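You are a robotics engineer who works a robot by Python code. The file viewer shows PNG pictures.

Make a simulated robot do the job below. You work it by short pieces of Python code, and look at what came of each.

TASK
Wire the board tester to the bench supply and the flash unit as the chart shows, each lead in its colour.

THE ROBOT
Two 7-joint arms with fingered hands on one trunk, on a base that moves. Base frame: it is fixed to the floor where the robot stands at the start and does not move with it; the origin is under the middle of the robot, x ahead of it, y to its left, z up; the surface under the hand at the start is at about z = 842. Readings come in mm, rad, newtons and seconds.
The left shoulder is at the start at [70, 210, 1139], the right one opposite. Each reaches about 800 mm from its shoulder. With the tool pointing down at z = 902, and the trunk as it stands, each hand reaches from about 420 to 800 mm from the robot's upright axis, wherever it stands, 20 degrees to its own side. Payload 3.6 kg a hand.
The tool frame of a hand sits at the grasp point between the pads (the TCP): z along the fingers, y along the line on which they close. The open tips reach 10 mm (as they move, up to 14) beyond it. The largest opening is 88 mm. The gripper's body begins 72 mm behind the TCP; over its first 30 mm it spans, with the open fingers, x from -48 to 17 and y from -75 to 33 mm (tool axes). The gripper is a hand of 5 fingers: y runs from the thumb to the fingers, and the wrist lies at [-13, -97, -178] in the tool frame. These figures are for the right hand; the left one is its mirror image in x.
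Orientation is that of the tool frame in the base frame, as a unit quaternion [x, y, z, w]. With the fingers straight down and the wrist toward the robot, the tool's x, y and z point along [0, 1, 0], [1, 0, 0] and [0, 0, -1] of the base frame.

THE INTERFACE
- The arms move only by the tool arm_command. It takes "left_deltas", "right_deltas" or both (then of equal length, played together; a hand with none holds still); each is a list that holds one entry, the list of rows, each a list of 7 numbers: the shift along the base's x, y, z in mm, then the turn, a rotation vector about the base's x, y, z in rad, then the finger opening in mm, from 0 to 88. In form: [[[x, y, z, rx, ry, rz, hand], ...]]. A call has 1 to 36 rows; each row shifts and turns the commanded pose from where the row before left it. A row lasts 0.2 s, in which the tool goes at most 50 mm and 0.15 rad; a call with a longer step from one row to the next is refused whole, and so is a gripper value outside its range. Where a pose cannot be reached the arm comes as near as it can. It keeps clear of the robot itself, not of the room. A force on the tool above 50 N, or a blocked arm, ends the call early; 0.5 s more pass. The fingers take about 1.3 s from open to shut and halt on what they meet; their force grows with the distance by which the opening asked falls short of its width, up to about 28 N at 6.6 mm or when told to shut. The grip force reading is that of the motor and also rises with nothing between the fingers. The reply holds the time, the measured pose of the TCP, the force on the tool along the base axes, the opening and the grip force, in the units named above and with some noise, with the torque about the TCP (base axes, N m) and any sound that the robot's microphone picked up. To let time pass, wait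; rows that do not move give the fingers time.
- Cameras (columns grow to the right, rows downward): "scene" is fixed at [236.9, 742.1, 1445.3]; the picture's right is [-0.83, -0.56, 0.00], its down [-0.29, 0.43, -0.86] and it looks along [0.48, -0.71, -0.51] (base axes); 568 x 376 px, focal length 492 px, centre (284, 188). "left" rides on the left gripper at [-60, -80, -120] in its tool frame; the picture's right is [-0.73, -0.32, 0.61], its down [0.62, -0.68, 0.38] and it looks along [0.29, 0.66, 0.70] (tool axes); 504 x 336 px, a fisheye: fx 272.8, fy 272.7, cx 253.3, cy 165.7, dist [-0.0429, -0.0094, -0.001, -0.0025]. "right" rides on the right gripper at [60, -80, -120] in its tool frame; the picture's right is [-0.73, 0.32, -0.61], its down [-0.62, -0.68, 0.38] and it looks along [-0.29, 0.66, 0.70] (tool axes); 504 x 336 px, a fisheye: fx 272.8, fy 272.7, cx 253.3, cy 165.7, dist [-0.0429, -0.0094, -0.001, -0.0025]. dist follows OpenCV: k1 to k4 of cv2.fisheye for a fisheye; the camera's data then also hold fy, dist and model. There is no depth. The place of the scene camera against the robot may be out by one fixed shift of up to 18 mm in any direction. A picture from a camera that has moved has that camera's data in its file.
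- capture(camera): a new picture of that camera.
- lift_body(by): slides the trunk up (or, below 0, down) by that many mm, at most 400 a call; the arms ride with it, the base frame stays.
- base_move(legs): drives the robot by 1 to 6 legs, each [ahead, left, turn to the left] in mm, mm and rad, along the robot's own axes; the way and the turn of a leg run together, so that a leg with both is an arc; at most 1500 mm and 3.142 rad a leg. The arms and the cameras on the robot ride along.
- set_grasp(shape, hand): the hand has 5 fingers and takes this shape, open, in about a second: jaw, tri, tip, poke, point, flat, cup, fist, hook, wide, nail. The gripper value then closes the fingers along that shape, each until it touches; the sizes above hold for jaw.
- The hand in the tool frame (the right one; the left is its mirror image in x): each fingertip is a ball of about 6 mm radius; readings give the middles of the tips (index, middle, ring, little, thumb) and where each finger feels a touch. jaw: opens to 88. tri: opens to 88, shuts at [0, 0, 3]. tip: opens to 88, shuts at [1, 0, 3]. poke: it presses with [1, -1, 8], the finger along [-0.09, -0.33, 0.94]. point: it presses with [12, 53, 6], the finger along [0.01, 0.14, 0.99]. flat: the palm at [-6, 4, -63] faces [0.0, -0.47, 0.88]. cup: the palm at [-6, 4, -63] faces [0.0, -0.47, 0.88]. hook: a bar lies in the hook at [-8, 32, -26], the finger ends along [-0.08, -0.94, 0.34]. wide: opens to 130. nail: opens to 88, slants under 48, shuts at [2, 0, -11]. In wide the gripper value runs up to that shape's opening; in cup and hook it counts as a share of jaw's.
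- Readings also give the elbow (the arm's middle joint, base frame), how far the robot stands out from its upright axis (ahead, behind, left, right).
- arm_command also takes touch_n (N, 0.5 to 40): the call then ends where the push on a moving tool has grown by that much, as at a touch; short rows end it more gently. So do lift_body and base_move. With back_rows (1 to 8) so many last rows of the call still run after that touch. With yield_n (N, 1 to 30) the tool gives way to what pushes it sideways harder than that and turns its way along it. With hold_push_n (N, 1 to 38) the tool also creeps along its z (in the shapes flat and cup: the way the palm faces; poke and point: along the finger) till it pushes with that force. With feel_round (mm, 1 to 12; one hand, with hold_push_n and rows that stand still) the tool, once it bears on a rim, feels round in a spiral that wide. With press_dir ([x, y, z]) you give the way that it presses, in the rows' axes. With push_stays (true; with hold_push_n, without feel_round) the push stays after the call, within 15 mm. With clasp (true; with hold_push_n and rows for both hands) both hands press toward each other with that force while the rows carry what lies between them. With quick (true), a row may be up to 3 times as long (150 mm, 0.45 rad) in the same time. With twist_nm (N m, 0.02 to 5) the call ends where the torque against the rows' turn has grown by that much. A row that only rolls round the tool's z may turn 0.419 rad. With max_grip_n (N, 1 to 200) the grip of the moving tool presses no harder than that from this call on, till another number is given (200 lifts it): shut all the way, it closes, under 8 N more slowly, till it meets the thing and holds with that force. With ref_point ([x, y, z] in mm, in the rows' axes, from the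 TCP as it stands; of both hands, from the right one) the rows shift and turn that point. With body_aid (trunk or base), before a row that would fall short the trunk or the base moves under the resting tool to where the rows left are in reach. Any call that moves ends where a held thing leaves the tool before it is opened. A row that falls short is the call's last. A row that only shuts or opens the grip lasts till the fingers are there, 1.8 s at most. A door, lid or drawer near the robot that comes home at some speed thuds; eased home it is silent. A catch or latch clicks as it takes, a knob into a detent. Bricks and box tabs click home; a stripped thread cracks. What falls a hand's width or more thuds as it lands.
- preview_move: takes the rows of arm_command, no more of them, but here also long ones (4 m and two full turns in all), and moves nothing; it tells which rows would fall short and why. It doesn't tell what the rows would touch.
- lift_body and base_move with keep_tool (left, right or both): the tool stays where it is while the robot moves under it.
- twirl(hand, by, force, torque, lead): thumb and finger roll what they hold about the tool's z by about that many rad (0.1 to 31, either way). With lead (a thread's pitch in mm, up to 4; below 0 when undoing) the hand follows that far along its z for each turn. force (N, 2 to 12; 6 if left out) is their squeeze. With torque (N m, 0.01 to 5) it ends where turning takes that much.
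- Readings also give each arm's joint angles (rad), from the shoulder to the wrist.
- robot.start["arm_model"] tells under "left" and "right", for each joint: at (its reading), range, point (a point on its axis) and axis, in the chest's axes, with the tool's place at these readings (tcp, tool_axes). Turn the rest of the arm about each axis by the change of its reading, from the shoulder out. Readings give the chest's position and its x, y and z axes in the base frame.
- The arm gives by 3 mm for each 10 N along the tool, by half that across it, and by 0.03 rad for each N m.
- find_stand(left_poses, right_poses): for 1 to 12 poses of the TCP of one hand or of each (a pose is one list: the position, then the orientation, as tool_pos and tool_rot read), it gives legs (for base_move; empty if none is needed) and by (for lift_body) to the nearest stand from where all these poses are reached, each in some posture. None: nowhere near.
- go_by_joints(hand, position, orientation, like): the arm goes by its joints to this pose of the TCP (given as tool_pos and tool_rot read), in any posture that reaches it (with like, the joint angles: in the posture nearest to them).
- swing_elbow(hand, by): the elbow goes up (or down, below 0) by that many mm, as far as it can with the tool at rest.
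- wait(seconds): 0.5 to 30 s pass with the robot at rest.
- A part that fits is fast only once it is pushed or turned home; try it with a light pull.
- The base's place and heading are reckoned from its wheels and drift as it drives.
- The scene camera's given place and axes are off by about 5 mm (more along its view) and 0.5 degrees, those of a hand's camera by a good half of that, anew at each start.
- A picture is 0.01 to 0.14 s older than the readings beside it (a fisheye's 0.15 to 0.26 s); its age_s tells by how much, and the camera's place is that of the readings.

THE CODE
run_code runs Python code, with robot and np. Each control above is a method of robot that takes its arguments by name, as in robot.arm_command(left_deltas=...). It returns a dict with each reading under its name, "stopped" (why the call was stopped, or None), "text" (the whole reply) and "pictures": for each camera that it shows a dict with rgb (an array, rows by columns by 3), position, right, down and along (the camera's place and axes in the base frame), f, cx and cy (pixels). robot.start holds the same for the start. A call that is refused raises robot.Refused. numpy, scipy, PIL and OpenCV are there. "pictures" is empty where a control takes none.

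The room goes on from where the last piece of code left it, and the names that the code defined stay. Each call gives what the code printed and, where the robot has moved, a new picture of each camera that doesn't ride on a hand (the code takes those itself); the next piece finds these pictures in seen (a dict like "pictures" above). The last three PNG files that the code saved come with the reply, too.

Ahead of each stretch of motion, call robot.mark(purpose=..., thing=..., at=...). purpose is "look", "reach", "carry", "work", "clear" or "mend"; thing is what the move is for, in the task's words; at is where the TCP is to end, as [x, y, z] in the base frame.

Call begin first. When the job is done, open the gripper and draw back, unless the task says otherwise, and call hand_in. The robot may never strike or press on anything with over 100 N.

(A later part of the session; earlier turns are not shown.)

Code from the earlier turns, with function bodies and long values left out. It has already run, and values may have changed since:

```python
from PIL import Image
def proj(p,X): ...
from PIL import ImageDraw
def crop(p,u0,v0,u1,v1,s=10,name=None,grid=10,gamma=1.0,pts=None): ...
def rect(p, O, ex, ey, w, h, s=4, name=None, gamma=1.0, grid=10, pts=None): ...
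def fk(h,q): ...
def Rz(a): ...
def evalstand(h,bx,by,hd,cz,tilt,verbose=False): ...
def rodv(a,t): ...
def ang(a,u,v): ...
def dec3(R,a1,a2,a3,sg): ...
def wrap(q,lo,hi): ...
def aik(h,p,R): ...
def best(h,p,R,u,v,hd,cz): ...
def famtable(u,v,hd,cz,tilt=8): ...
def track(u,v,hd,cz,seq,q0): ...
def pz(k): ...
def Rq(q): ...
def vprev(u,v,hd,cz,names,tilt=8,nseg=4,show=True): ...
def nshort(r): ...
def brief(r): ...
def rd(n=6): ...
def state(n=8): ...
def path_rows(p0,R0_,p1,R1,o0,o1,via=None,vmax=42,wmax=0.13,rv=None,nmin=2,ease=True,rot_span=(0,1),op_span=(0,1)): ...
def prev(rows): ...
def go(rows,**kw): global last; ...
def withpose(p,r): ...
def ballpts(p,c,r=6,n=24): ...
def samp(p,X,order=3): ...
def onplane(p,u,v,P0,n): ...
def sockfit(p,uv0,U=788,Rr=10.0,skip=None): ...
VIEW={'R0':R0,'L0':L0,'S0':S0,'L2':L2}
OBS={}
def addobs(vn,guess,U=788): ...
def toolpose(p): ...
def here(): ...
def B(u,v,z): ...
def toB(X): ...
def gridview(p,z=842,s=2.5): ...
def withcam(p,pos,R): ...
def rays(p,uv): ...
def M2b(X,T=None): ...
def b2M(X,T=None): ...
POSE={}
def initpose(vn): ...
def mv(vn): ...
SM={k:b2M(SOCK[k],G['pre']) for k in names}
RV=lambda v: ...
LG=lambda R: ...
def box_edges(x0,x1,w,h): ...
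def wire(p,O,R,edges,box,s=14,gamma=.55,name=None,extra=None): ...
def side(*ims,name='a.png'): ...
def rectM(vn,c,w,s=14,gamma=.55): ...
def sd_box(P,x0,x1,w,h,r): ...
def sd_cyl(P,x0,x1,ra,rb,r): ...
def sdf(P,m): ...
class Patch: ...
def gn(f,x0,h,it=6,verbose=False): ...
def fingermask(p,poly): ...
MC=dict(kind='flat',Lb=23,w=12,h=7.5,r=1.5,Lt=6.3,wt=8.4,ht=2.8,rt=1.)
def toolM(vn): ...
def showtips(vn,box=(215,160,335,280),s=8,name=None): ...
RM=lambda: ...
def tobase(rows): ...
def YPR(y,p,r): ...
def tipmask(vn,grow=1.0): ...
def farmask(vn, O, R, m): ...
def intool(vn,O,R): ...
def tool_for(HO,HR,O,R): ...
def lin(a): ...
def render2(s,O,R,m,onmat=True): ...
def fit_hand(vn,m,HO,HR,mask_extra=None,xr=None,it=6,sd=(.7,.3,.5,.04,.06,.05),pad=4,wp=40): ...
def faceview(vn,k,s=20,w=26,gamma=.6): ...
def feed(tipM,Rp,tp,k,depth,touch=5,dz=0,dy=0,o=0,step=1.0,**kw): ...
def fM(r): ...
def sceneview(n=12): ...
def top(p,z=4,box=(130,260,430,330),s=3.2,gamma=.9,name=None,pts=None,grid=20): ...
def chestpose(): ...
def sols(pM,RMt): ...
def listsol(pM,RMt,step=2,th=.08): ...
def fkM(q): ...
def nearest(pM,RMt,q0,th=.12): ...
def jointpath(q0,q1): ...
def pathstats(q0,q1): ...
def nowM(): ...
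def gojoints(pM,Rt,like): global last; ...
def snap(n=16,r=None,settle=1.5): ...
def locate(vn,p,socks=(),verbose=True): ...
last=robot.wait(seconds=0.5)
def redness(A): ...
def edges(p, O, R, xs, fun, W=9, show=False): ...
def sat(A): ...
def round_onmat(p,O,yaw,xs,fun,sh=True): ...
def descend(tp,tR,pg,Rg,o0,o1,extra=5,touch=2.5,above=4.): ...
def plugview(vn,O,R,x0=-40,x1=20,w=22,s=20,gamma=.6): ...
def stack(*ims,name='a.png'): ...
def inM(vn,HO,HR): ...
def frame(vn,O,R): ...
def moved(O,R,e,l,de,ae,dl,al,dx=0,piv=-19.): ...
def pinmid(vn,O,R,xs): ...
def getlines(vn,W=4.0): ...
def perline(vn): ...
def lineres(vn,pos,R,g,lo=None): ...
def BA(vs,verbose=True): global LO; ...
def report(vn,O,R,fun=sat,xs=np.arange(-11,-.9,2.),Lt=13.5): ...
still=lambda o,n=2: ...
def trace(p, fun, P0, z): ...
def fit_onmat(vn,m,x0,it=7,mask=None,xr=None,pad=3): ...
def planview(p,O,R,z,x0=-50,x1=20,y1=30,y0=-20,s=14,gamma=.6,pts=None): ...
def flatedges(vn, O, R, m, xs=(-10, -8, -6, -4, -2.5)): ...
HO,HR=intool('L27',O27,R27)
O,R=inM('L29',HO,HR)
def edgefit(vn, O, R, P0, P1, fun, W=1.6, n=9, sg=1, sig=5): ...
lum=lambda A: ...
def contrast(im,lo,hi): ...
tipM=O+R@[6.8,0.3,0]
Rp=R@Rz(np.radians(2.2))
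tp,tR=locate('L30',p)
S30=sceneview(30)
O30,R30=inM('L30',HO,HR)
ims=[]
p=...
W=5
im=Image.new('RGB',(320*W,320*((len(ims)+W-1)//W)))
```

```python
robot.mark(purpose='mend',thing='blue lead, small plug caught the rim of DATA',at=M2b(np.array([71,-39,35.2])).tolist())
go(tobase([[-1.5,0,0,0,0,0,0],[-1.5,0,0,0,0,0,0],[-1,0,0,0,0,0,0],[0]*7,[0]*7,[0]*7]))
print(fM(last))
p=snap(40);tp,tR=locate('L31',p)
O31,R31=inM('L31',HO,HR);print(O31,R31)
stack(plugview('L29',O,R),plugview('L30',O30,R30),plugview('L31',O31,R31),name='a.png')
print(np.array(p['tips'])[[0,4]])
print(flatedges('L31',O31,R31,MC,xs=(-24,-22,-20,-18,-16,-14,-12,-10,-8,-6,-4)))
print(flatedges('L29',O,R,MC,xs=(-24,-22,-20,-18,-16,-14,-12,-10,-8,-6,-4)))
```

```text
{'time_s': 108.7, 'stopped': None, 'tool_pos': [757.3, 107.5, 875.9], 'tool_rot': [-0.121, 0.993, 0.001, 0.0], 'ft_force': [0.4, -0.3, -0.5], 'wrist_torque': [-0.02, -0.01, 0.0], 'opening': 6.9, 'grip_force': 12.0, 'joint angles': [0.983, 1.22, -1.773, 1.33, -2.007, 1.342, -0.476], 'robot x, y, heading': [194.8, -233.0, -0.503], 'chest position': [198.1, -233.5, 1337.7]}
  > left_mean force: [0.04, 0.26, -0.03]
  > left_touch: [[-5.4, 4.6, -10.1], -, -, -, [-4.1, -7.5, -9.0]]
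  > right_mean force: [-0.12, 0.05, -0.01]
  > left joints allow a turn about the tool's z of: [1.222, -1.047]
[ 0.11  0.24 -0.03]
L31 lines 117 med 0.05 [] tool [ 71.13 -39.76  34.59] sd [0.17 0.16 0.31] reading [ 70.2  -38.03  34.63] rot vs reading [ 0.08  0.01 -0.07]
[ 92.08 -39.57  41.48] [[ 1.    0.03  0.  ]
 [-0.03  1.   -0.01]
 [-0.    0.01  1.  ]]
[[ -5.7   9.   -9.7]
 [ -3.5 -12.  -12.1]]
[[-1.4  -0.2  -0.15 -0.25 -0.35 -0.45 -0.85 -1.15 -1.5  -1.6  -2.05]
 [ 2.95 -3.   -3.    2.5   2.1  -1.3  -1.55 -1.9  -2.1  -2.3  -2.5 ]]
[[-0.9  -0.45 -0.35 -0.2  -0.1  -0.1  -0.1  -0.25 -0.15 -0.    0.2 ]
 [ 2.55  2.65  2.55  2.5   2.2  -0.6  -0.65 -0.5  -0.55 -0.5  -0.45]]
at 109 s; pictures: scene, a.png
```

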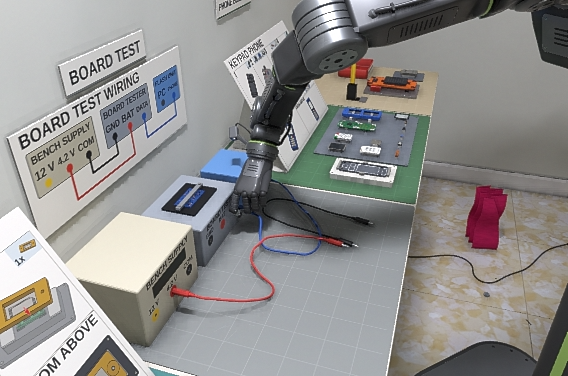

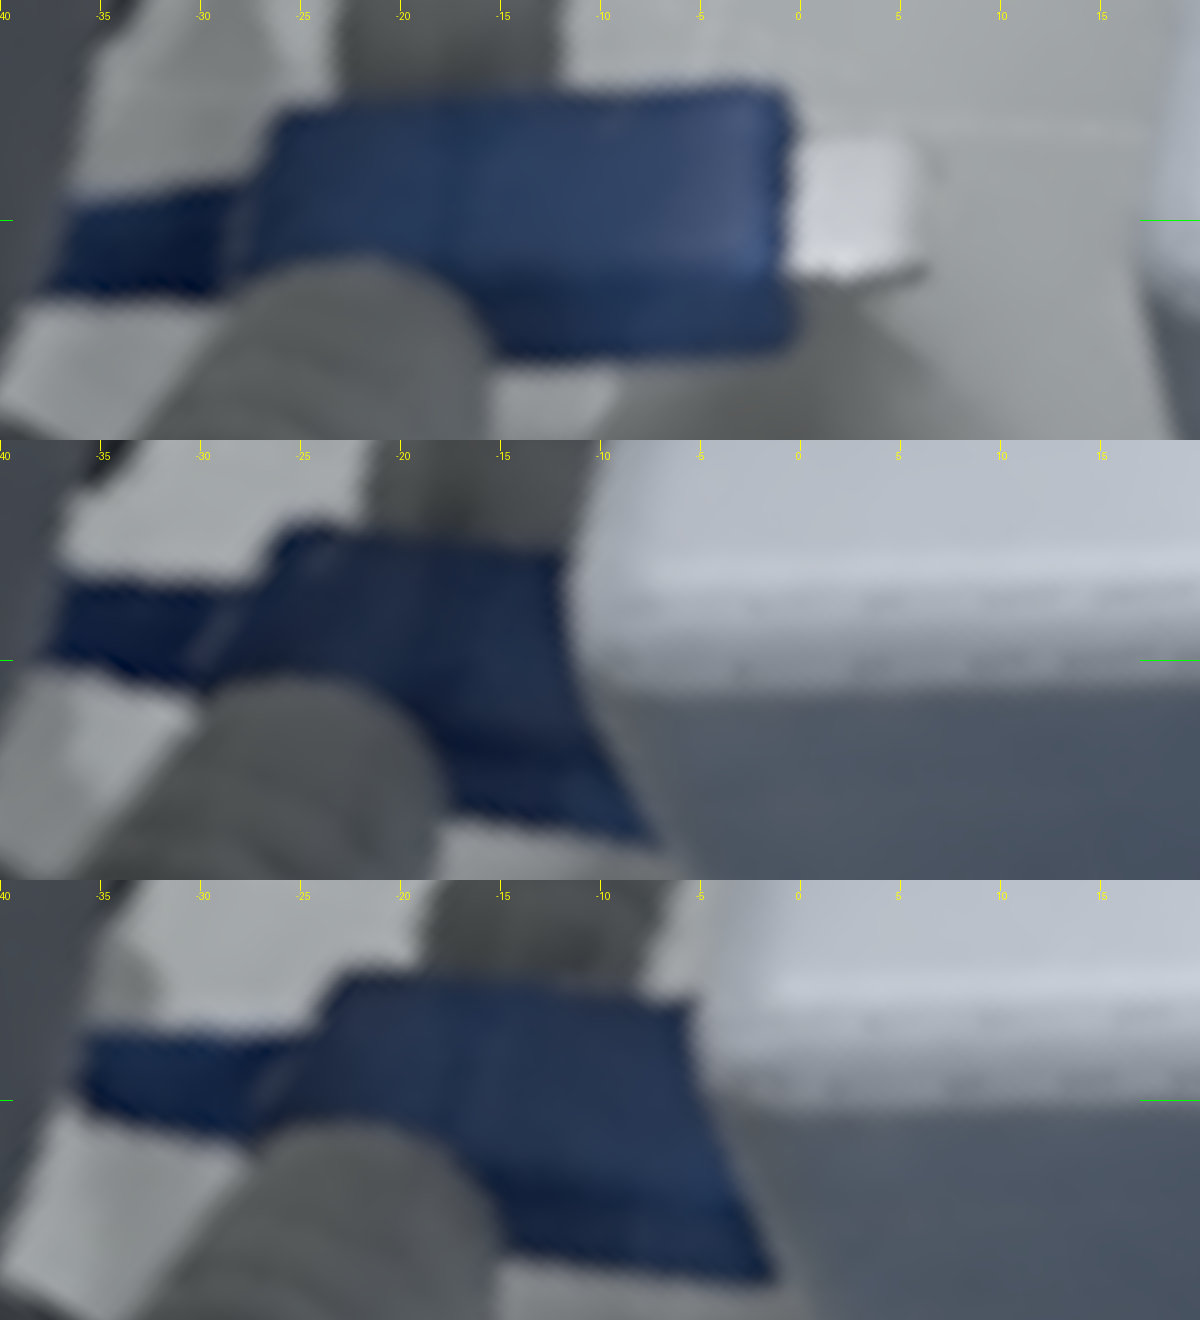

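```python
robot.mark(purpose='mend',thing='blue lead, small plug: square it up before DATA',at=M2b(np.array([61,-39,35.2])).tolist())
rows=tobase([[-2,0,0,0,0,0,0],[-3,0,0,0,0,0.01,0],[-3,0,0,0,0,0.01,0],[-2,0,0,0,0,0.01,0],[0]*7,[0]*7,[0]*7,[0]*7])
if prev(rows): go(rows,max_grip_n=7)
print(fM(last))
p=snap(40);tp,tR=locate('L32',p)
O32,R32=inM('L32',HO,HR);print(O32,R32)
stack(plugview('L29',O,R),plugview('L31',O31,R31),plugview('L32',O32,R32),name='a.png')
print(np.array(p['tips'])[[0,4]])
print(flatedges('L32',O32,R32,MC,xs=(-24,-22,-20,-18,-16,-14,-12,-10,-8,-6,-4,-2)))
```

```text
preview: every row is in reach
{'time_s': 110.7, 'stopped': None, 'tool_pos': [749.1, 104.3, 875.8], 'tool_rot': [-0.136, 0.991, -0.001, 0.0], 'ft_force': [-0.5, 0.1, -0.3], 'wrist_torque': [0.01, -0.01, 0.0], 'opening': 7.4, 'grip_force': 7.2, 'joint angles': [0.976, 1.234, -1.77, 1.365, -1.997, 1.349, -0.435], 'robot x, y, heading': [194.8, -233.0, -0.503], 'chest position': [198.1, -233.5, 1337.7]}
  > left_mean force: [0.03, -0.2, -0.06]
  > left_touch: [[-3.4, 4.7, -9.6], -, -, -, [-3.8, -7.7, -10.9]]
  > right_mean force: [0.13, -0.09, -0.26]
  > left joints allow a turn about the tool's z of: [1.222, -1.222]
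[-0.02 -0.2  -0.06]
L32 lines 149 med 0.05 [] tool [ 61.69 -40.28  34.31] sd [0.13 0.09 0.21] reading [ 61.44 -38.92  34.53] rot vs reading [-0.08 -0.05 -0.12]
[ 82.63 -39.43  41.2 ] [[ 1.  0. -0.]
 [-0.  1.  0.]
 [ 0. -0.  1.]]
[[ -3.3   9.5  -9.9]
 [ -5.4 -12.9 -12.1]]
[[-1.4  -0.65 -0.5  -0.25 -0.05 -0.   -0.    0.05  0.3   0.5   0.7   0.8 ]
 [ 2.6   2.6   2.6   2.6   2.5  -0.35 -0.2  -0.05  0.1   0.25  0.35  0.5 ]]
at 111 s; pictures: scene, a.png
```

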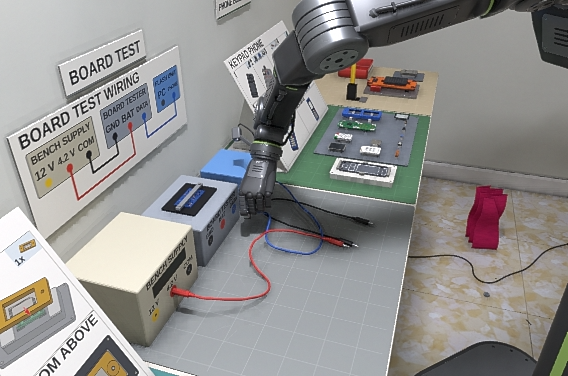

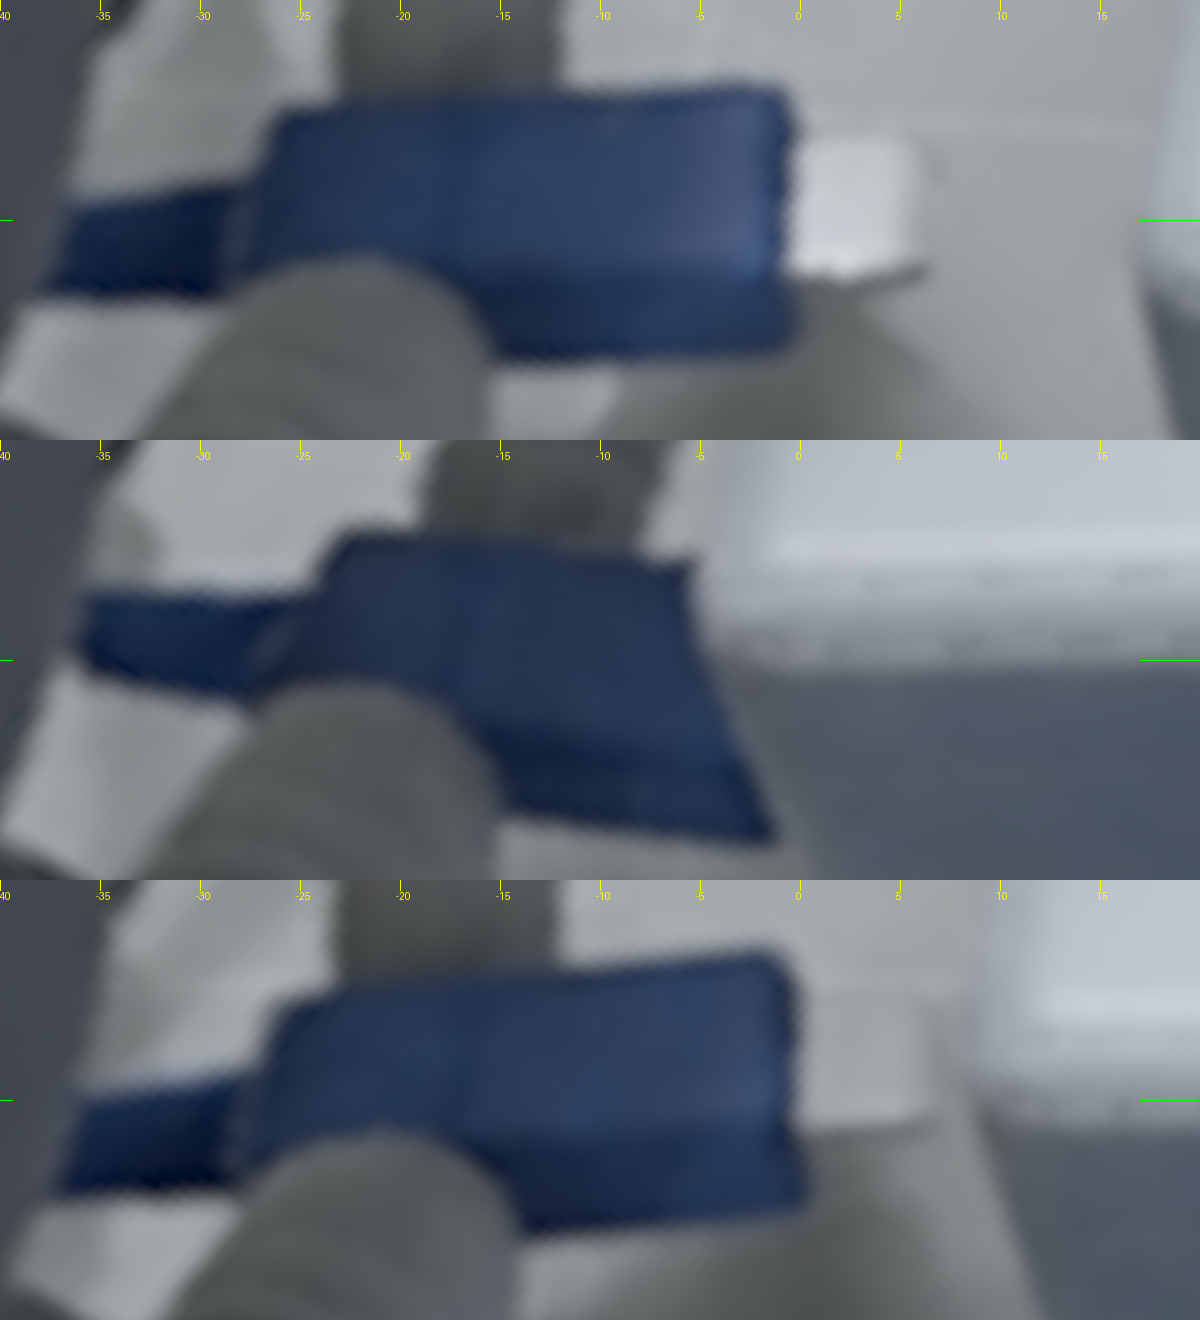

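```python
robot.mark(purpose='work',thing='blue lead, small plug into DATA',at=M2b(np.array([69.5,-40.5,34.7])).tolist())
rows=tobase([[2,-.3,.15,0,0,-0.015,0],[2.5,-.3,.15,0,0,-0.015,0],[2,-.1,.1,0,0,-0.005,0],[1,0,0,0,0,0,0],[0]*7,[0]*7,[0]*7])
if prev(rows): go(rows)
print(fM(last))
p=snap(40);tp,tR=locate('L33',p)
O33,R33=inM('L33',HO,HR);print(O33,R33)
stack(plugview('L32',O32,R32),plugview('L33',O33,R33),name='a.png')
print(np.array(p['tips'])[[0,4]])
print(flatedges('L33',O33,R33,MC,xs=(-24,-22,-20,-18,-16,-14,-12,-10,-8,-6,-4,-2)))
```

```text
preview: every row is in reach
{'time_s': 112.2, 'stopped': None, 'tool_pos': [755.8, 105.2, 875.5], 'tool_rot': [-0.117, 0.993, -0.001, -0.002], 'ft_force': [0.7, 0.5, 0.6], 'wrist_torque': [0.04, -0.02, 0.03], 'opening': 7.2, 'grip_force': 6.9, 'joint angles': [0.979, 1.227, -1.77, 1.346, -2.009, 1.339, -0.475], 'robot x, y, heading': [194.8, -233.0, -0.503], 'chest position': [198.0, -233.5, 1337.7]}
  > left_mean force: [0.07, 0.08, -0.19]
  > left_touch: [[-3.6, 4.8, -10.3], -, -, -, [-3.3, -8.1, -10.8]]
  > right_mean force: [0.1, -0.05, 0.09]
  > left joints allow a turn about the tool's z of: [1.222, -1.047]
[ 0.09  0.06 -0.19]
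L33 lines 133 med 0.05 [] tool [ 68.39 -40.55  34.78] sd [0.16 0.12 0.22] reading [ 68.14 -39.84  34.23] rot vs reading [-0.05 -0.09  0.03]
[ 89.37 -40.45  41.61] [[ 1.    0.04  0.  ]
 [-0.04  1.   -0.  ]
 [-0.    0.    1.  ]]
[[ -3.3   9.5  -9.9]
 [ -2.9 -11.7 -10.5]]
[[-1.25 -0.8  -0.75 -0.4  -0.4  -0.45 -0.55 -0.55 -0.35 -0.4  -0.3  -0.35]
 [ 2.75  2.75  2.6   2.5   1.95 -0.95 -0.8  -0.65 -0.65 -0.6  -0.55 -0.4 ]]
at 112 s; pictures: scene, a.png
```

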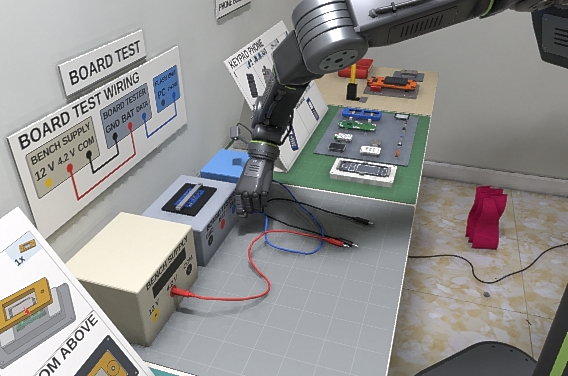

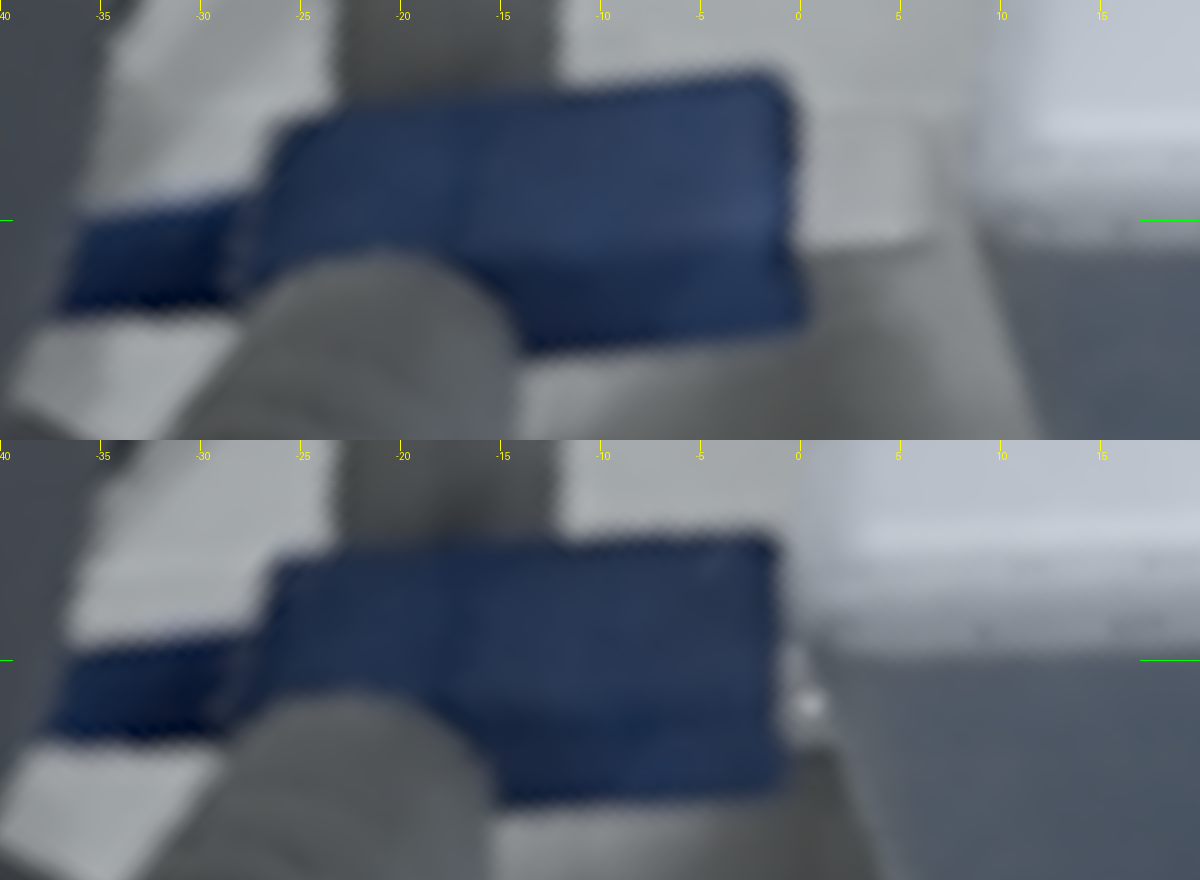

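```python
robot.mark(purpose='work',thing='blue lead, small plug into DATA',at=M2b(np.array([80,-39.6,34.8])).tolist())
rows=tobase([[1,.5,.05,0,0,0.009,0],[1,.3,.05,0,0,0.006,0],[1,.1,0,0,0,0.002,0]]+[[.8,0,0,0,0,0,0]]*9)
if prev(rows): go(rows,touch_n=2)
print(fM(last))
p=snap(40);tp,tR=locate('L34',p)
O34,R34=inM('L34',HO,HR);print(O34,R34)
stack(plugview('L33',O33,R33),plugview('L34',O34,R34),name='a.png')
print(np.array(p['tips'])[[0,4]])
print(flatedges('L34',O34,R34,MC,xs=(-24,-22,-20,-18,-16,-14,-12,-10,-8)))
```

```text
preview: every row is in reach
{'time_s': 114.6, 'stopped': "stopped in row 10 (left hand): the force on the tool changed by as much as was asked; the commanded pose now lies on the row's line, as far along as the tool got", 'tool_pos': [762.3, 108.2, 875.0], 'tool_rot': [-0.127, 0.992, 0.0, 0.001], 'ft_force': [-0.8, 0.3, 0.6], 'wrist_torque': [0.01, 0.0, -0.01], 'opening': 8.0, 'grip_force': 6.9, 'joint angles': [0.979, 1.211, -1.763, 1.304, -1.998, 1.339, -0.487], 'robot x, y, heading': [194.7, -233.0, -0.503], 'chest position': [197.9, -233.4, 1337.7]}
  > left_touch: [[-1.5, 5.3, -10.1], -, -, -, [-2.1, -7.4, -11.3]]
  > left joints allow a turn about the tool's z of: [1.222, -1.047]
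  > stopped in row 10 (left hand): the force on the tool changed by as much as was asked; the commanded pose now lies on the row's line, as far along as the tool got
[-0.69  0.5   0.6 ]
L34 lines 108 med 0.07 [] tool [ 75.72 -39.99  35.24] sd [0.21 0.17 0.38] reading [ 75.2  -38.69  33.73] rot vs reading [ 0.   -0.18 -0.14]
[ 96.64 -39.54  42.24] [[ 1.    0.02 -0.  ]
 [-0.02  1.   -0.  ]
 [ 0.    0.    1.  ]]
[[ -3.3   9.5  -9.9]
 [ -2.1 -12.7 -12.1]]
[[-0.35 -0.15 -0.05 -0.   -0.15 -0.2  -0.25 -2.5  -2.6 ]
 [-1.4  -2.45  2.6   2.4  -0.7  -0.6  -0.75 -0.8  -1.45]]
at 115 s; pictures: scene, a.png
```

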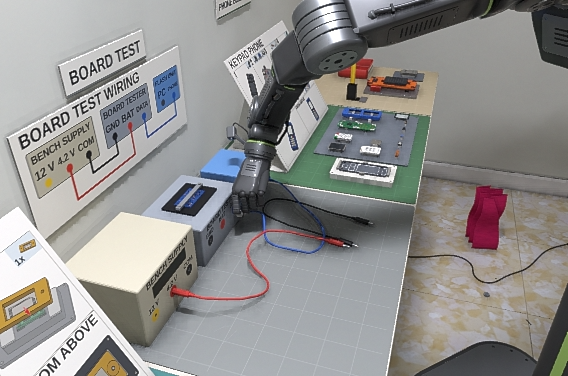

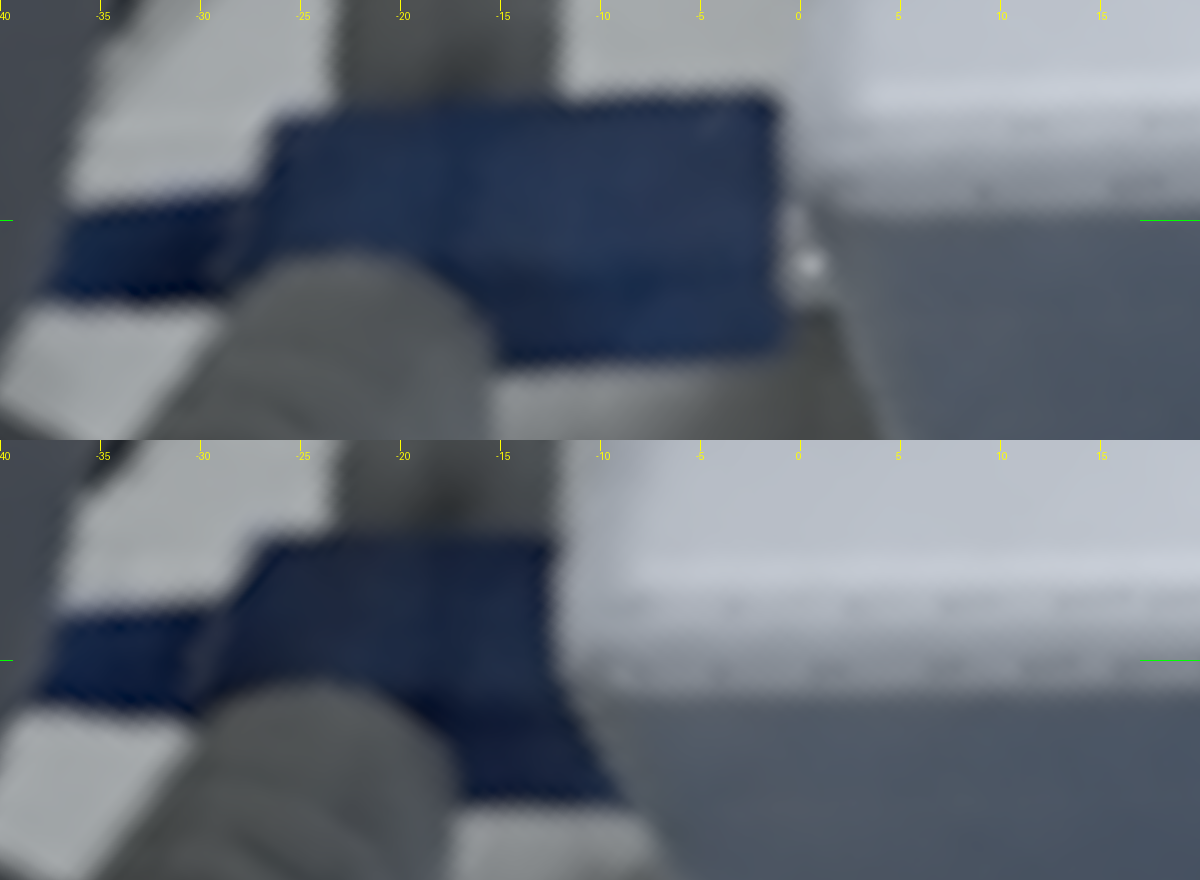

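```python
rows=tobase([[.7,0,0,0,0,0,0]]*4+[[0]*7]*3)
go(rows,touch_n=4)
print(fM(last))
p=snap(40);tp,tR=locate('L35',p)
O35,R35=inM('L35',HO,HR);print(O35,R35)
stack(plugview('L34',O34,R34),plugview('L35',O35,R35),name='a.png')
print(np.array(p['tips'])[[0,4]])
print(flatedges('L35',O35,R35,MC,xs=(-24,-22,-20,-18,-16,-14,-12,-10,-8)))
```

```text
{'time_s': 116.2, 'stopped': None, 'tool_pos': [763.5, 109.2, 874.2], 'tool_rot': [-0.127, 0.992, 0.0, 0.001], 'ft_force': [-3.8, -0.9, 0.5], 'wrist_torque': [-0.01, -0.02, 0.01], 'opening': 8.0, 'grip_force': 7.1, 'joint angles': [0.979, 1.208, -1.763, 1.292, -1.995, 1.337, -0.494], 'robot x, y, heading': [194.7, -233.0, -0.503], 'chest position': [197.0, -231.9, 1337.6]}
  > left_mean force: [-4.37, -0.35, 0.29]
  > left_touch: [[-1.8, 5.7, -10.7], -, -, -, [-0.8, -7.2, -10.3]]
  > right_mean force: [0.18, -0.04, -0.1]
  > left joints allow a turn about the tool's z of: [1.222, -0.873]
[-4.3   0.83  0.29]
L35 lines 117 med 0.06 [] tool [ 76.88 -39.03  34.88] sd [0.2  0.16 0.31] reading [ 76.63 -38.05  32.93] rot vs reading [-0.01 -0.09 -0.08]
[ 97.81 -38.56  41.84] [[ 1.    0.02 -0.  ]
 [-0.02  1.   -0.  ]
 [ 0.    0.    1.  ]]
[[ -3.3   9.5  -9.9]
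 [ -0.8 -11.7 -11.4]]
[[-0.25 -0.05  0.05 -0.15 -0.2  -0.05  2.55  2.55 -0.4 ]
 [-2.05  0.7   2.5  -0.55 -0.7  -0.85 -1.   -1.65 -1.4 ]]
at 116 s; pictures: scene, a.png
```

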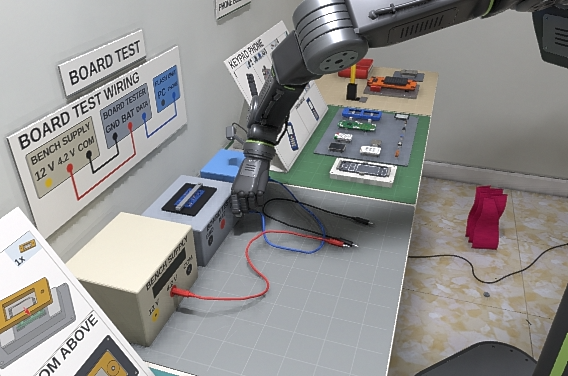

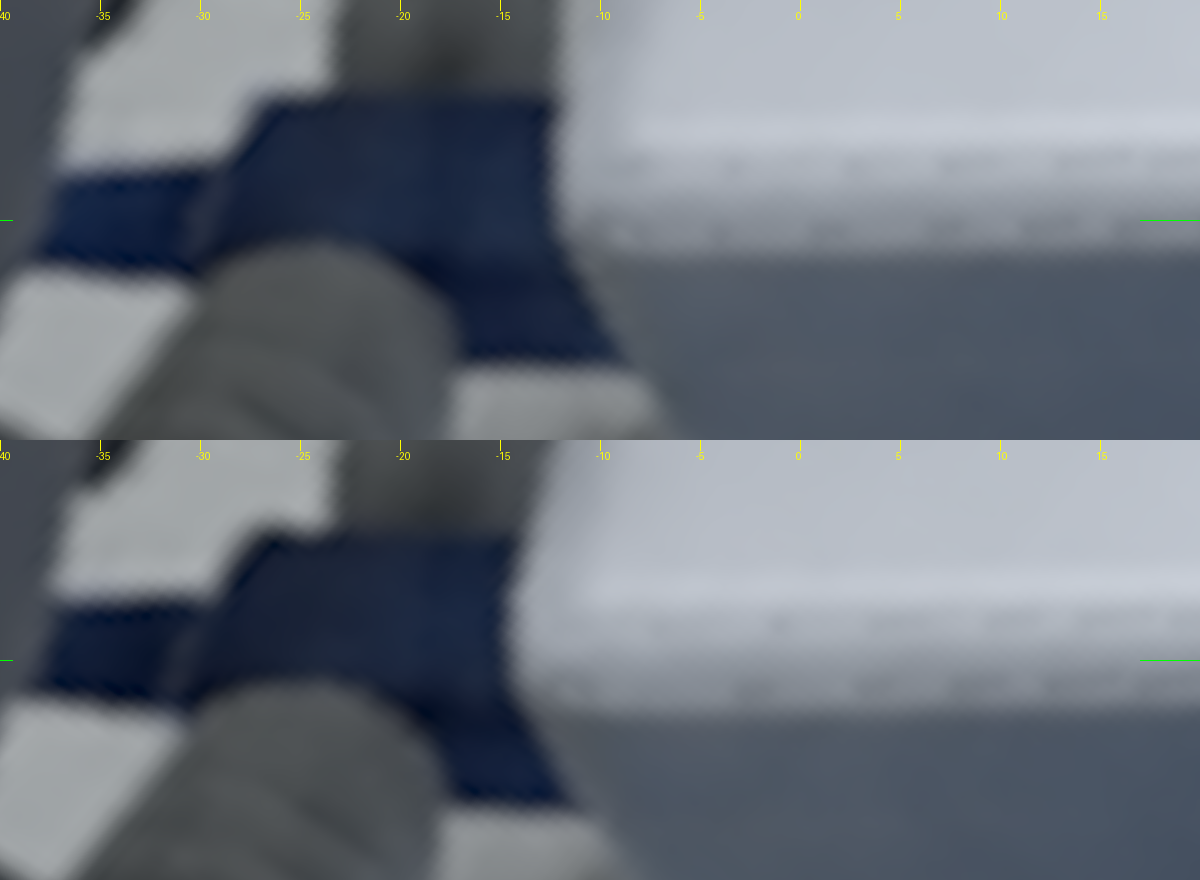

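```python
rows=tobase([[.3,-.6,0,0,0,0.012,0],[.5,-.6,0,0,0,0.012,0],[.7,-.4,0,0,0,0.008,0],[.7,-.2,0,0,0,0,0]]+[[0]*7]*3)
go(rows,touch_n=5,max_grip_n=10)
print(fM(last))
p=snap(40);tp,tR=locate('L36',p)
O36,R36=inM('L36',HO,HR);print(O36,R36)
stack(plugview('L35',O35,R35),plugview('L36',O36,R36),name='a.png')
print(np.array(p['tips'])[[0,4]])
print(flatedges('L36',O36,R36,MC,xs=(-24,-22,-20,-18,-16,-14,-12,-10,-8)))
```

```text
{'time_s': 117.8, 'stopped': None, 'tool_pos': [764.2, 108.0, 877.0], 'tool_rot': [-0.142, 0.99, 0.0, 0.002], 'ft_force': [-7.2, -0.6, 0.1], 'wrist_torque': [0.02, -0.09, 0.0], 'opening': 7.4, 'grip_force': 10.0, 'joint angles': [0.979, 1.196, -1.756, 1.269, -1.974, 1.349, -0.489], 'robot x, y, heading': [194.7, -233.0, -0.503], 'chest position': [196.0, -232.8, 1337.7]}
  > left_mean force: [-8.0, -0.49, 0.18]
  > left_touch: [[-3.1, 6.4, -10.0], -, -, -, [-2.6, -7.2, -10.6]]
  > right_mean force: [-0.09, -0.12, 0.28]
  > left joints allow a turn about the tool's z of: [1.396, -0.873]
[-7.84  1.66  0.18]
L36 lines 99 med 0.07 [] tool [ 77.53 -40.59  35.74] sd [0.33 0.17 0.54] reading [ 76.98 -39.39  35.73] rot vs reading [ 0.1  -0.02 -0.08]
[ 98.43 -39.5   42.72] [[ 1.   -0.01 -0.  ]
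 [ 0.01  1.   -0.  ]
 [ 0.    0.    1.  ]]
[[ -3.3   9.5  -9.9]
 [ -1.7 -11.2 -13. ]]
[[-0.15  0.05 -0.   -0.1   0.3   1.1   2.55  1.85  1.  ]
 [ 1.7  -3.    2.65  2.35 -0.65 -0.6  -1.25 -2.35 -1.1 ]]
at 118 s; pictures: scene, a.png
```

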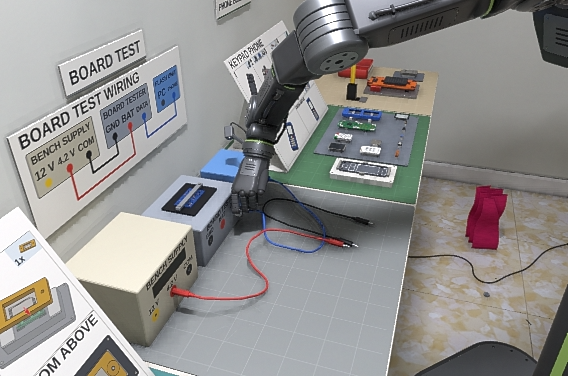

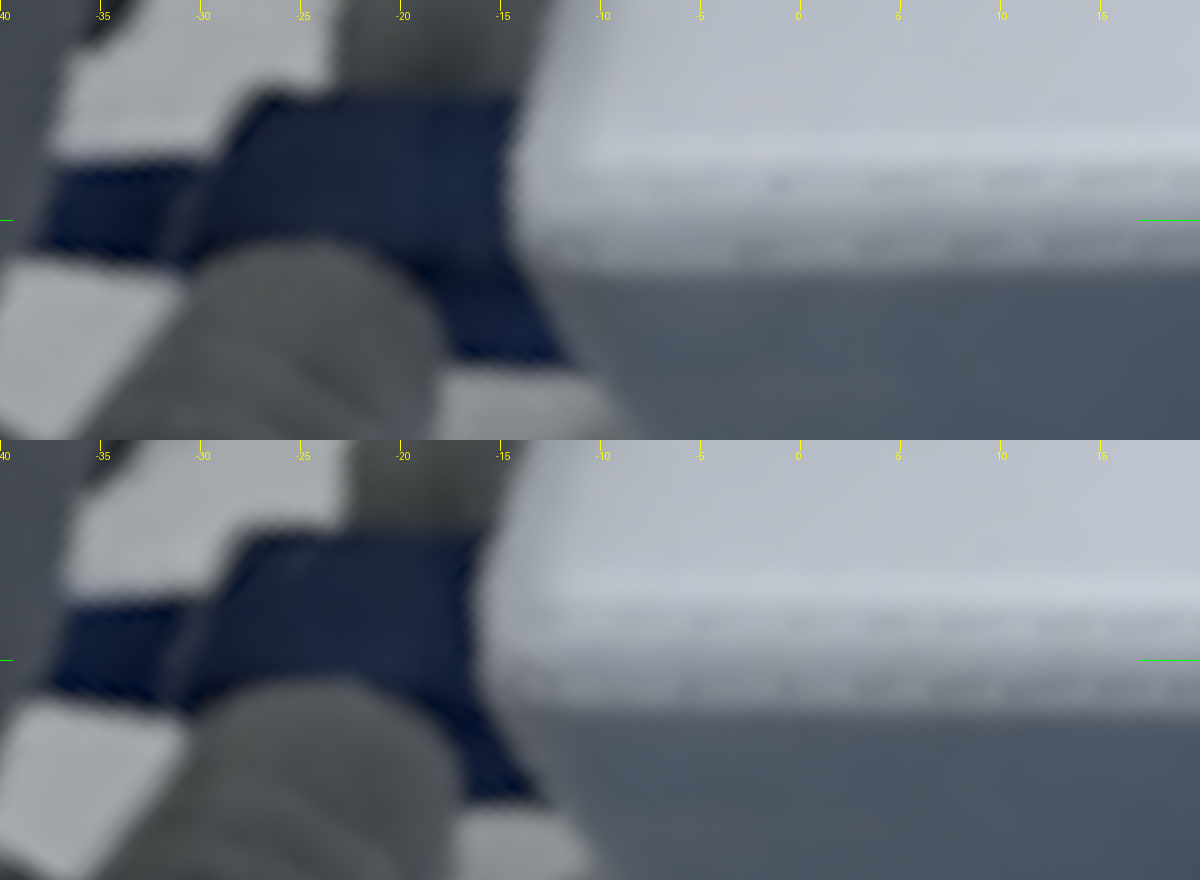

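```python
robot.mark(purpose='mend',thing='blue lead, small plug: corner bears on the edge of DATA',at=M2b(np.array([74.5,-40,35])).tolist())
rows=tobase([[-2,.5,0,0,0,0,0],[-2,.6,0,0,0,0,0],[-1.4,.5,0,0,0,-0.005,0],[0,.2,0,0,0,-0.005,0]]+[[0]*7]*3)
go(rows)
print(fM(last))
p=snap(40);tp,tR=locate('L37',p)
O37,R37=inM('L37',HO,HR);print(O37,R37)
stack(plugview('L34',O34,R34),plugview('L37',O37,R37),name='a.png')
print(np.array(p['tips'])[[0,4]])
print(flatedges('L37',O37,R37,MC,xs=(-24,-22,-20,-18,-16,-14,-12,-10,-8)))
side(top(mv('L29'),z=80,box=(140,0,80,60),s=10),top(mv('L36'),z=80,box=(140,0,80,60),s=10),name='b.png')
```

```text
{'time_s': 119.3, 'stopped': None, 'tool_pos': [761.2, 107.3, 874.6], 'tool_rot': [-0.136, 0.991, 0.0, 0.0], 'ft_force': [0.4, -0.2, -0.3], 'wrist_torque': [-0.01, 0.04, -0.03], 'opening': 7.7, 'grip_force': 10.1, 'joint angles': [0.977, 1.21, -1.758, 1.3, -1.986, 1.347, -0.478], 'robot x, y, heading': [194.8, -233.0, -0.503], 'chest position': [198.9, -232.6, 1337.9]}
  > left_mean force: [1.42, -0.01, -0.44]
  > left_touch: [[-3.5, 5.2, -9.6], -, -, -, [-3.6, -7.6, -10.9]]
  > right_mean force: [0.08, -0.17, -0.11]
  > left joints allow a turn about the tool's z of: [1.222, -0.873]
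[ 1.37 -0.39 -0.44]
L37 lines 104 med 0.05 [] tool [ 74.83 -40.11  34.88] sd [0.21 0.15 0.4 ] reading [ 73.9  -39.26  33.33] rot vs reading [-0.06 -0.06  0.01]
[ 95.76 -39.22  41.78] [[ 1.  0. -0.]
 [-0.  1. -0.]
 [ 0.  0.  1.]]
[[ -3.3   9.5  -9.9]
 [ -3.2 -11.6 -12.6]]
[[-0.6  -0.35 -0.3  -0.15 -0.2  -0.45 -0.2   2.   -2.65]
 [ 2.95  2.95 -2.6   2.55  2.3  -0.75 -0.8  -0.95 -1.4 ]]
at 119 s; pictures: scene, a.png, b.png
```

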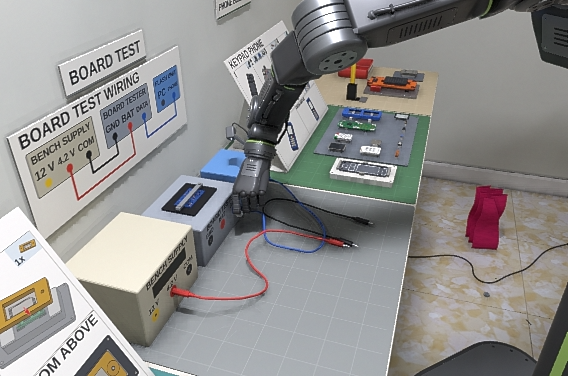

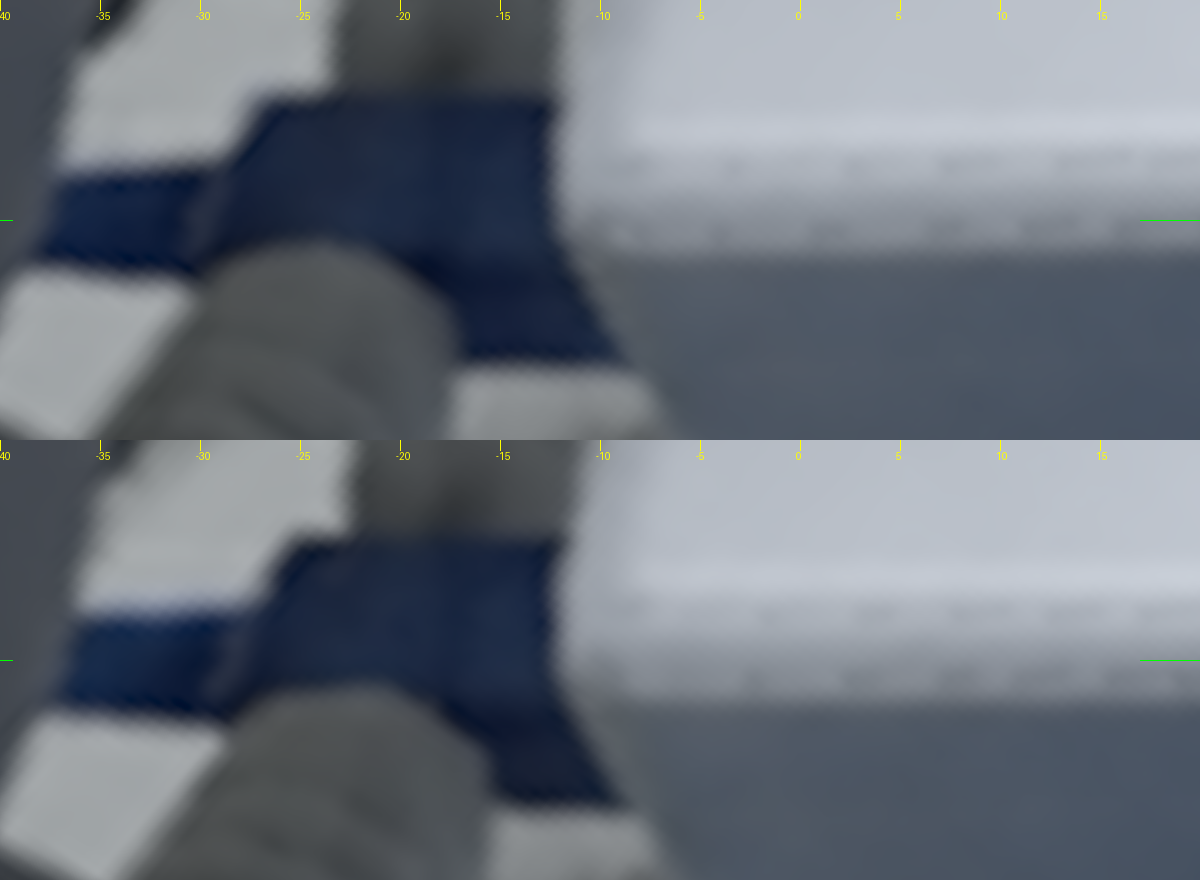

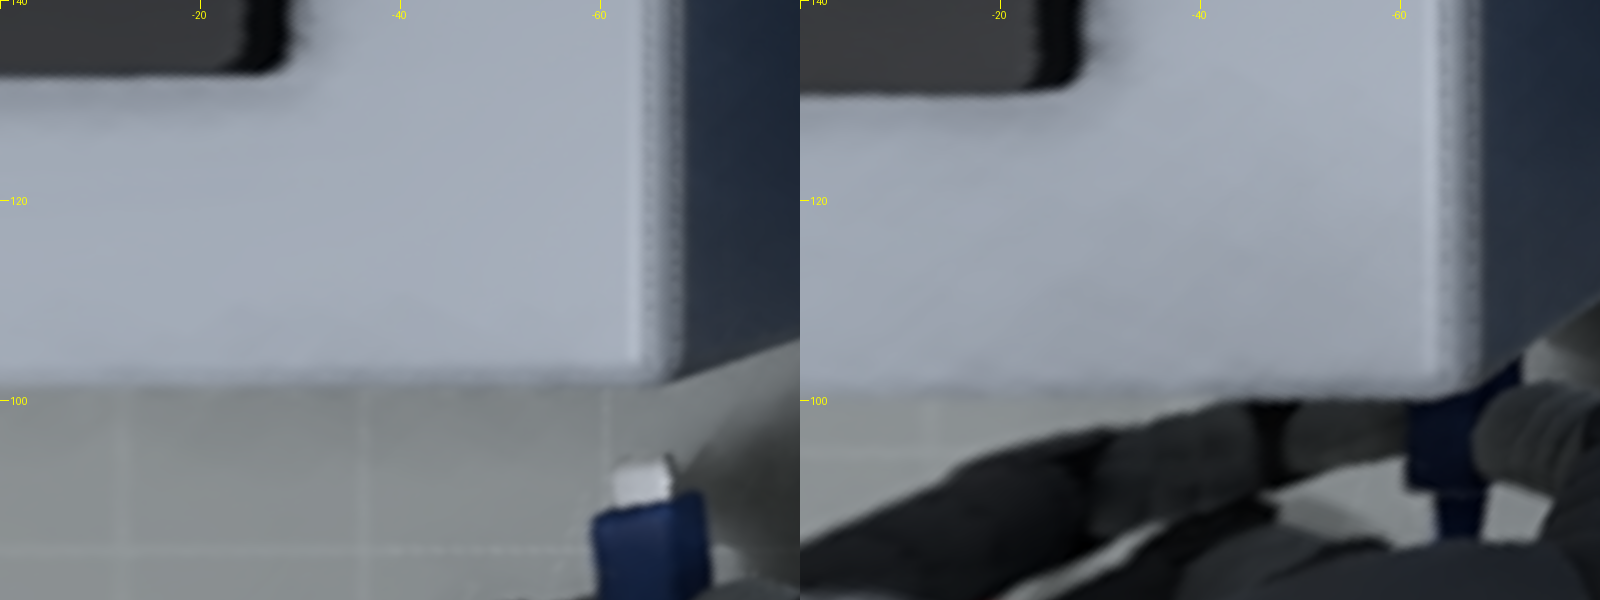

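```python
robot.mark(purpose='work',thing='blue lead, press the small plug home in DATA',at=M2b(np.array([81,-40.5,35])).tolist())
rows=tobase([[1.2,-.25,0,0,0,0,0]]*4+[[.9,-.2,0,0,0,0,0]]*7+[[0]*7]*3)
go(rows,touch_n=16,max_grip_n=14)
print(fM(last))
p=snap(40);tp,tR=locate('L38',p)
O38,R38=inM('L38',HO,HR);print(O38,R38)
stack(plugview('L37',O37,R37),plugview('L38',O38,R38),name='a.png')
print(np.array(p['tips'])[[0,4]])
```

```text
{'time_s': 122.3, 'stopped': None, 'tool_pos': [767.2, 108.0, 876.8], 'tool_rot': [-0.136, 0.991, 0.002, 0.0], 'ft_force': [-13.6, -0.2, 1.8], 'wrist_torque': [0.03, -0.12, 0.01], 'opening': 7.1, 'grip_force': 14.2, 'joint angles': [0.979, 1.185, -1.752, 1.246, -1.976, 1.347, -0.508], 'robot x, y, heading': [194.7, -233.0, -0.503], 'chest position': [193.4, -233.6, 1337.3]}
  > left_mean force: [-13.47, -0.44, 1.25]
  > left_touch: [[-3.2, 5.8, -9.9], -, -, -, [-1.2, -6.9, -10.9]]
  > right_mean force: [-0.18, 0.16, 0.04]
  > left joints allow a turn about the tool's z of: [1.396, -0.873]
[-13.1    3.17   1.25]
L38 lines 94 med 0.05 [] tool [ 80.99 -40.8   36.16] sd [0.39 0.16 0.54] reading [ 79.87 -40.19  35.53] rot vs reading [-0.18 -0.1   0.23]
[101.92 -39.85  43.1 ] [[ 1. -0. -0.]
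 [ 0.  1. -0.]
 [ 0.  0.  1.]]
[[ -3.3   9.5  -9.9]
 [ -1.3 -10.8 -11.9]]
at 122 s; pictures: scene, a.png
```

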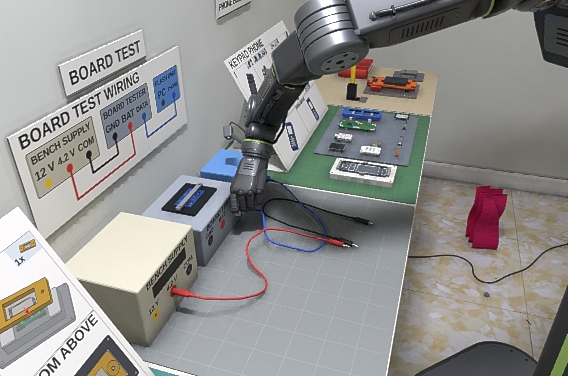

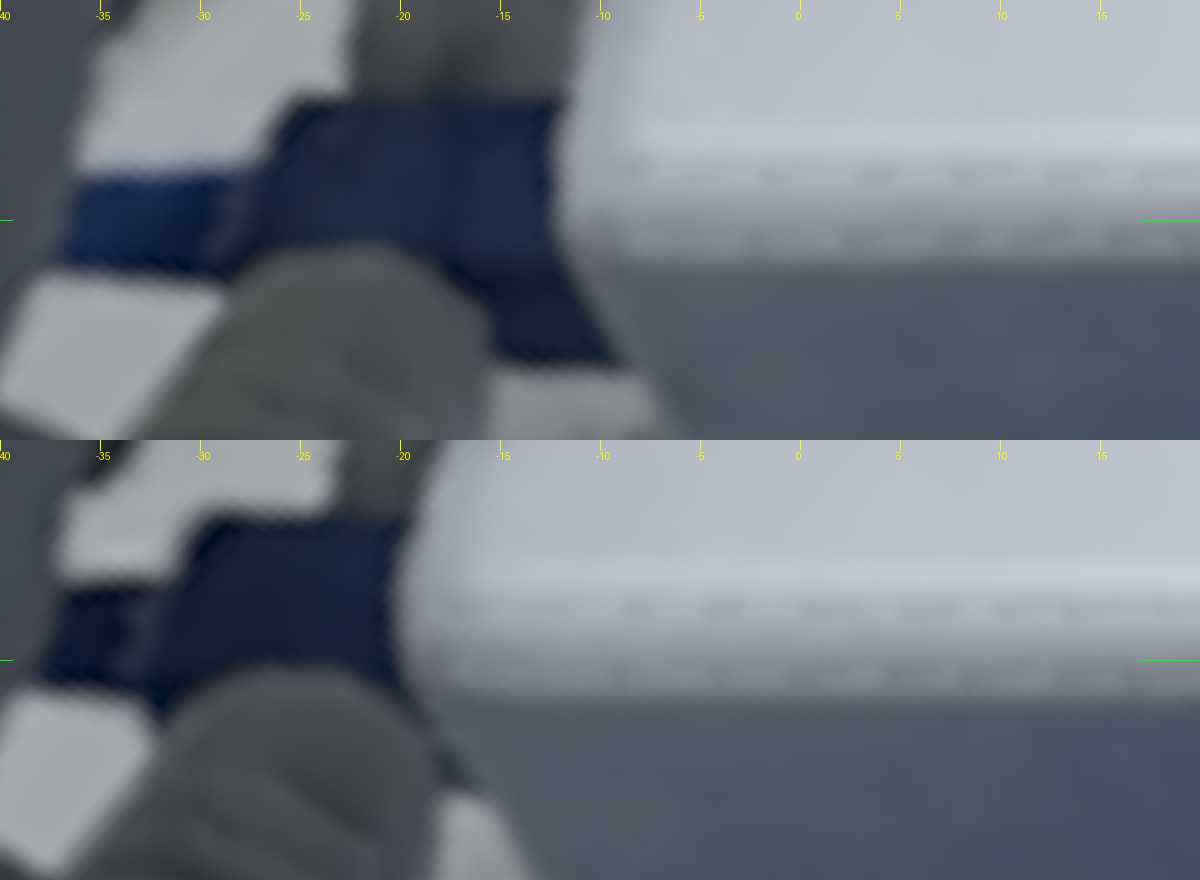

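```python
rows=tobase([[.8,-.2,-.4,0,0,0.015,0]]*3+[[.8,-.1,-.2,0,0,0.01,0]]*2+[[0]*7]*3)
if prev(rows): go(rows,touch_n=7,max_grip_n=16)
print(fM(last))
p=snap(40);tp,tR=locate('L39',p)
O39,R39=inM('L39',HO,HR);print(O39,R39)
stack(plugview('L38',O38,R38),plugview('L39',O39,R39),name='a.png')
print(np.array(p['tips'])[[0,4]])
```

```text
preview: every row is in reach
{'time_s': 124.1, 'stopped': None, 'tool_pos': [770.2, 107.2, 874.4], 'tool_rot': [-0.17, 0.986, 0.002, 0.001], 'ft_force': [-15.2, -1.8, -1.5], 'wrist_torque': [0.05, -0.17, 0.05], 'opening': 7.1, 'grip_force': 15.7, 'joint angles': [1.065, 1.15, -1.878, 1.187, -1.88, 1.328, -0.485], 'robot x, y, heading': [194.7, -233.0, -0.503], 'chest position': [194.1, -232.4, 1336.8]}
  > left_mean force: [-14.42, -1.97, -0.85]
  > left_touch: [[-3.0, 6.1, -10.1], -, -, -, [-2.1, -7.0, -10.3]]
  > right_mean force: [-0.13, 0.08, 0.31]
  > left joints allow a turn about the tool's z of: [1.396, -0.698]
  > heard: snap
[-14.42   1.95  -0.85]
L39 lines 62 med 0.08 [] tool [ 84.07 -42.15  34.09] sd [0.47 0.24 0.52] reading [ 82.55 -41.76  33.13] rot vs reading [ 0.01  0.01 -0.12]
[104.9  -39.92  41.03] [[ 1.   -0.06 -0.  ]
 [ 0.06  1.   -0.01]
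 [ 0.    0.01  1.  ]]
[[ -3.3   9.5  -9.9]
 [ -1.3 -10.8 -11.9]]
at 124 s; pictures: scene, a.png
```

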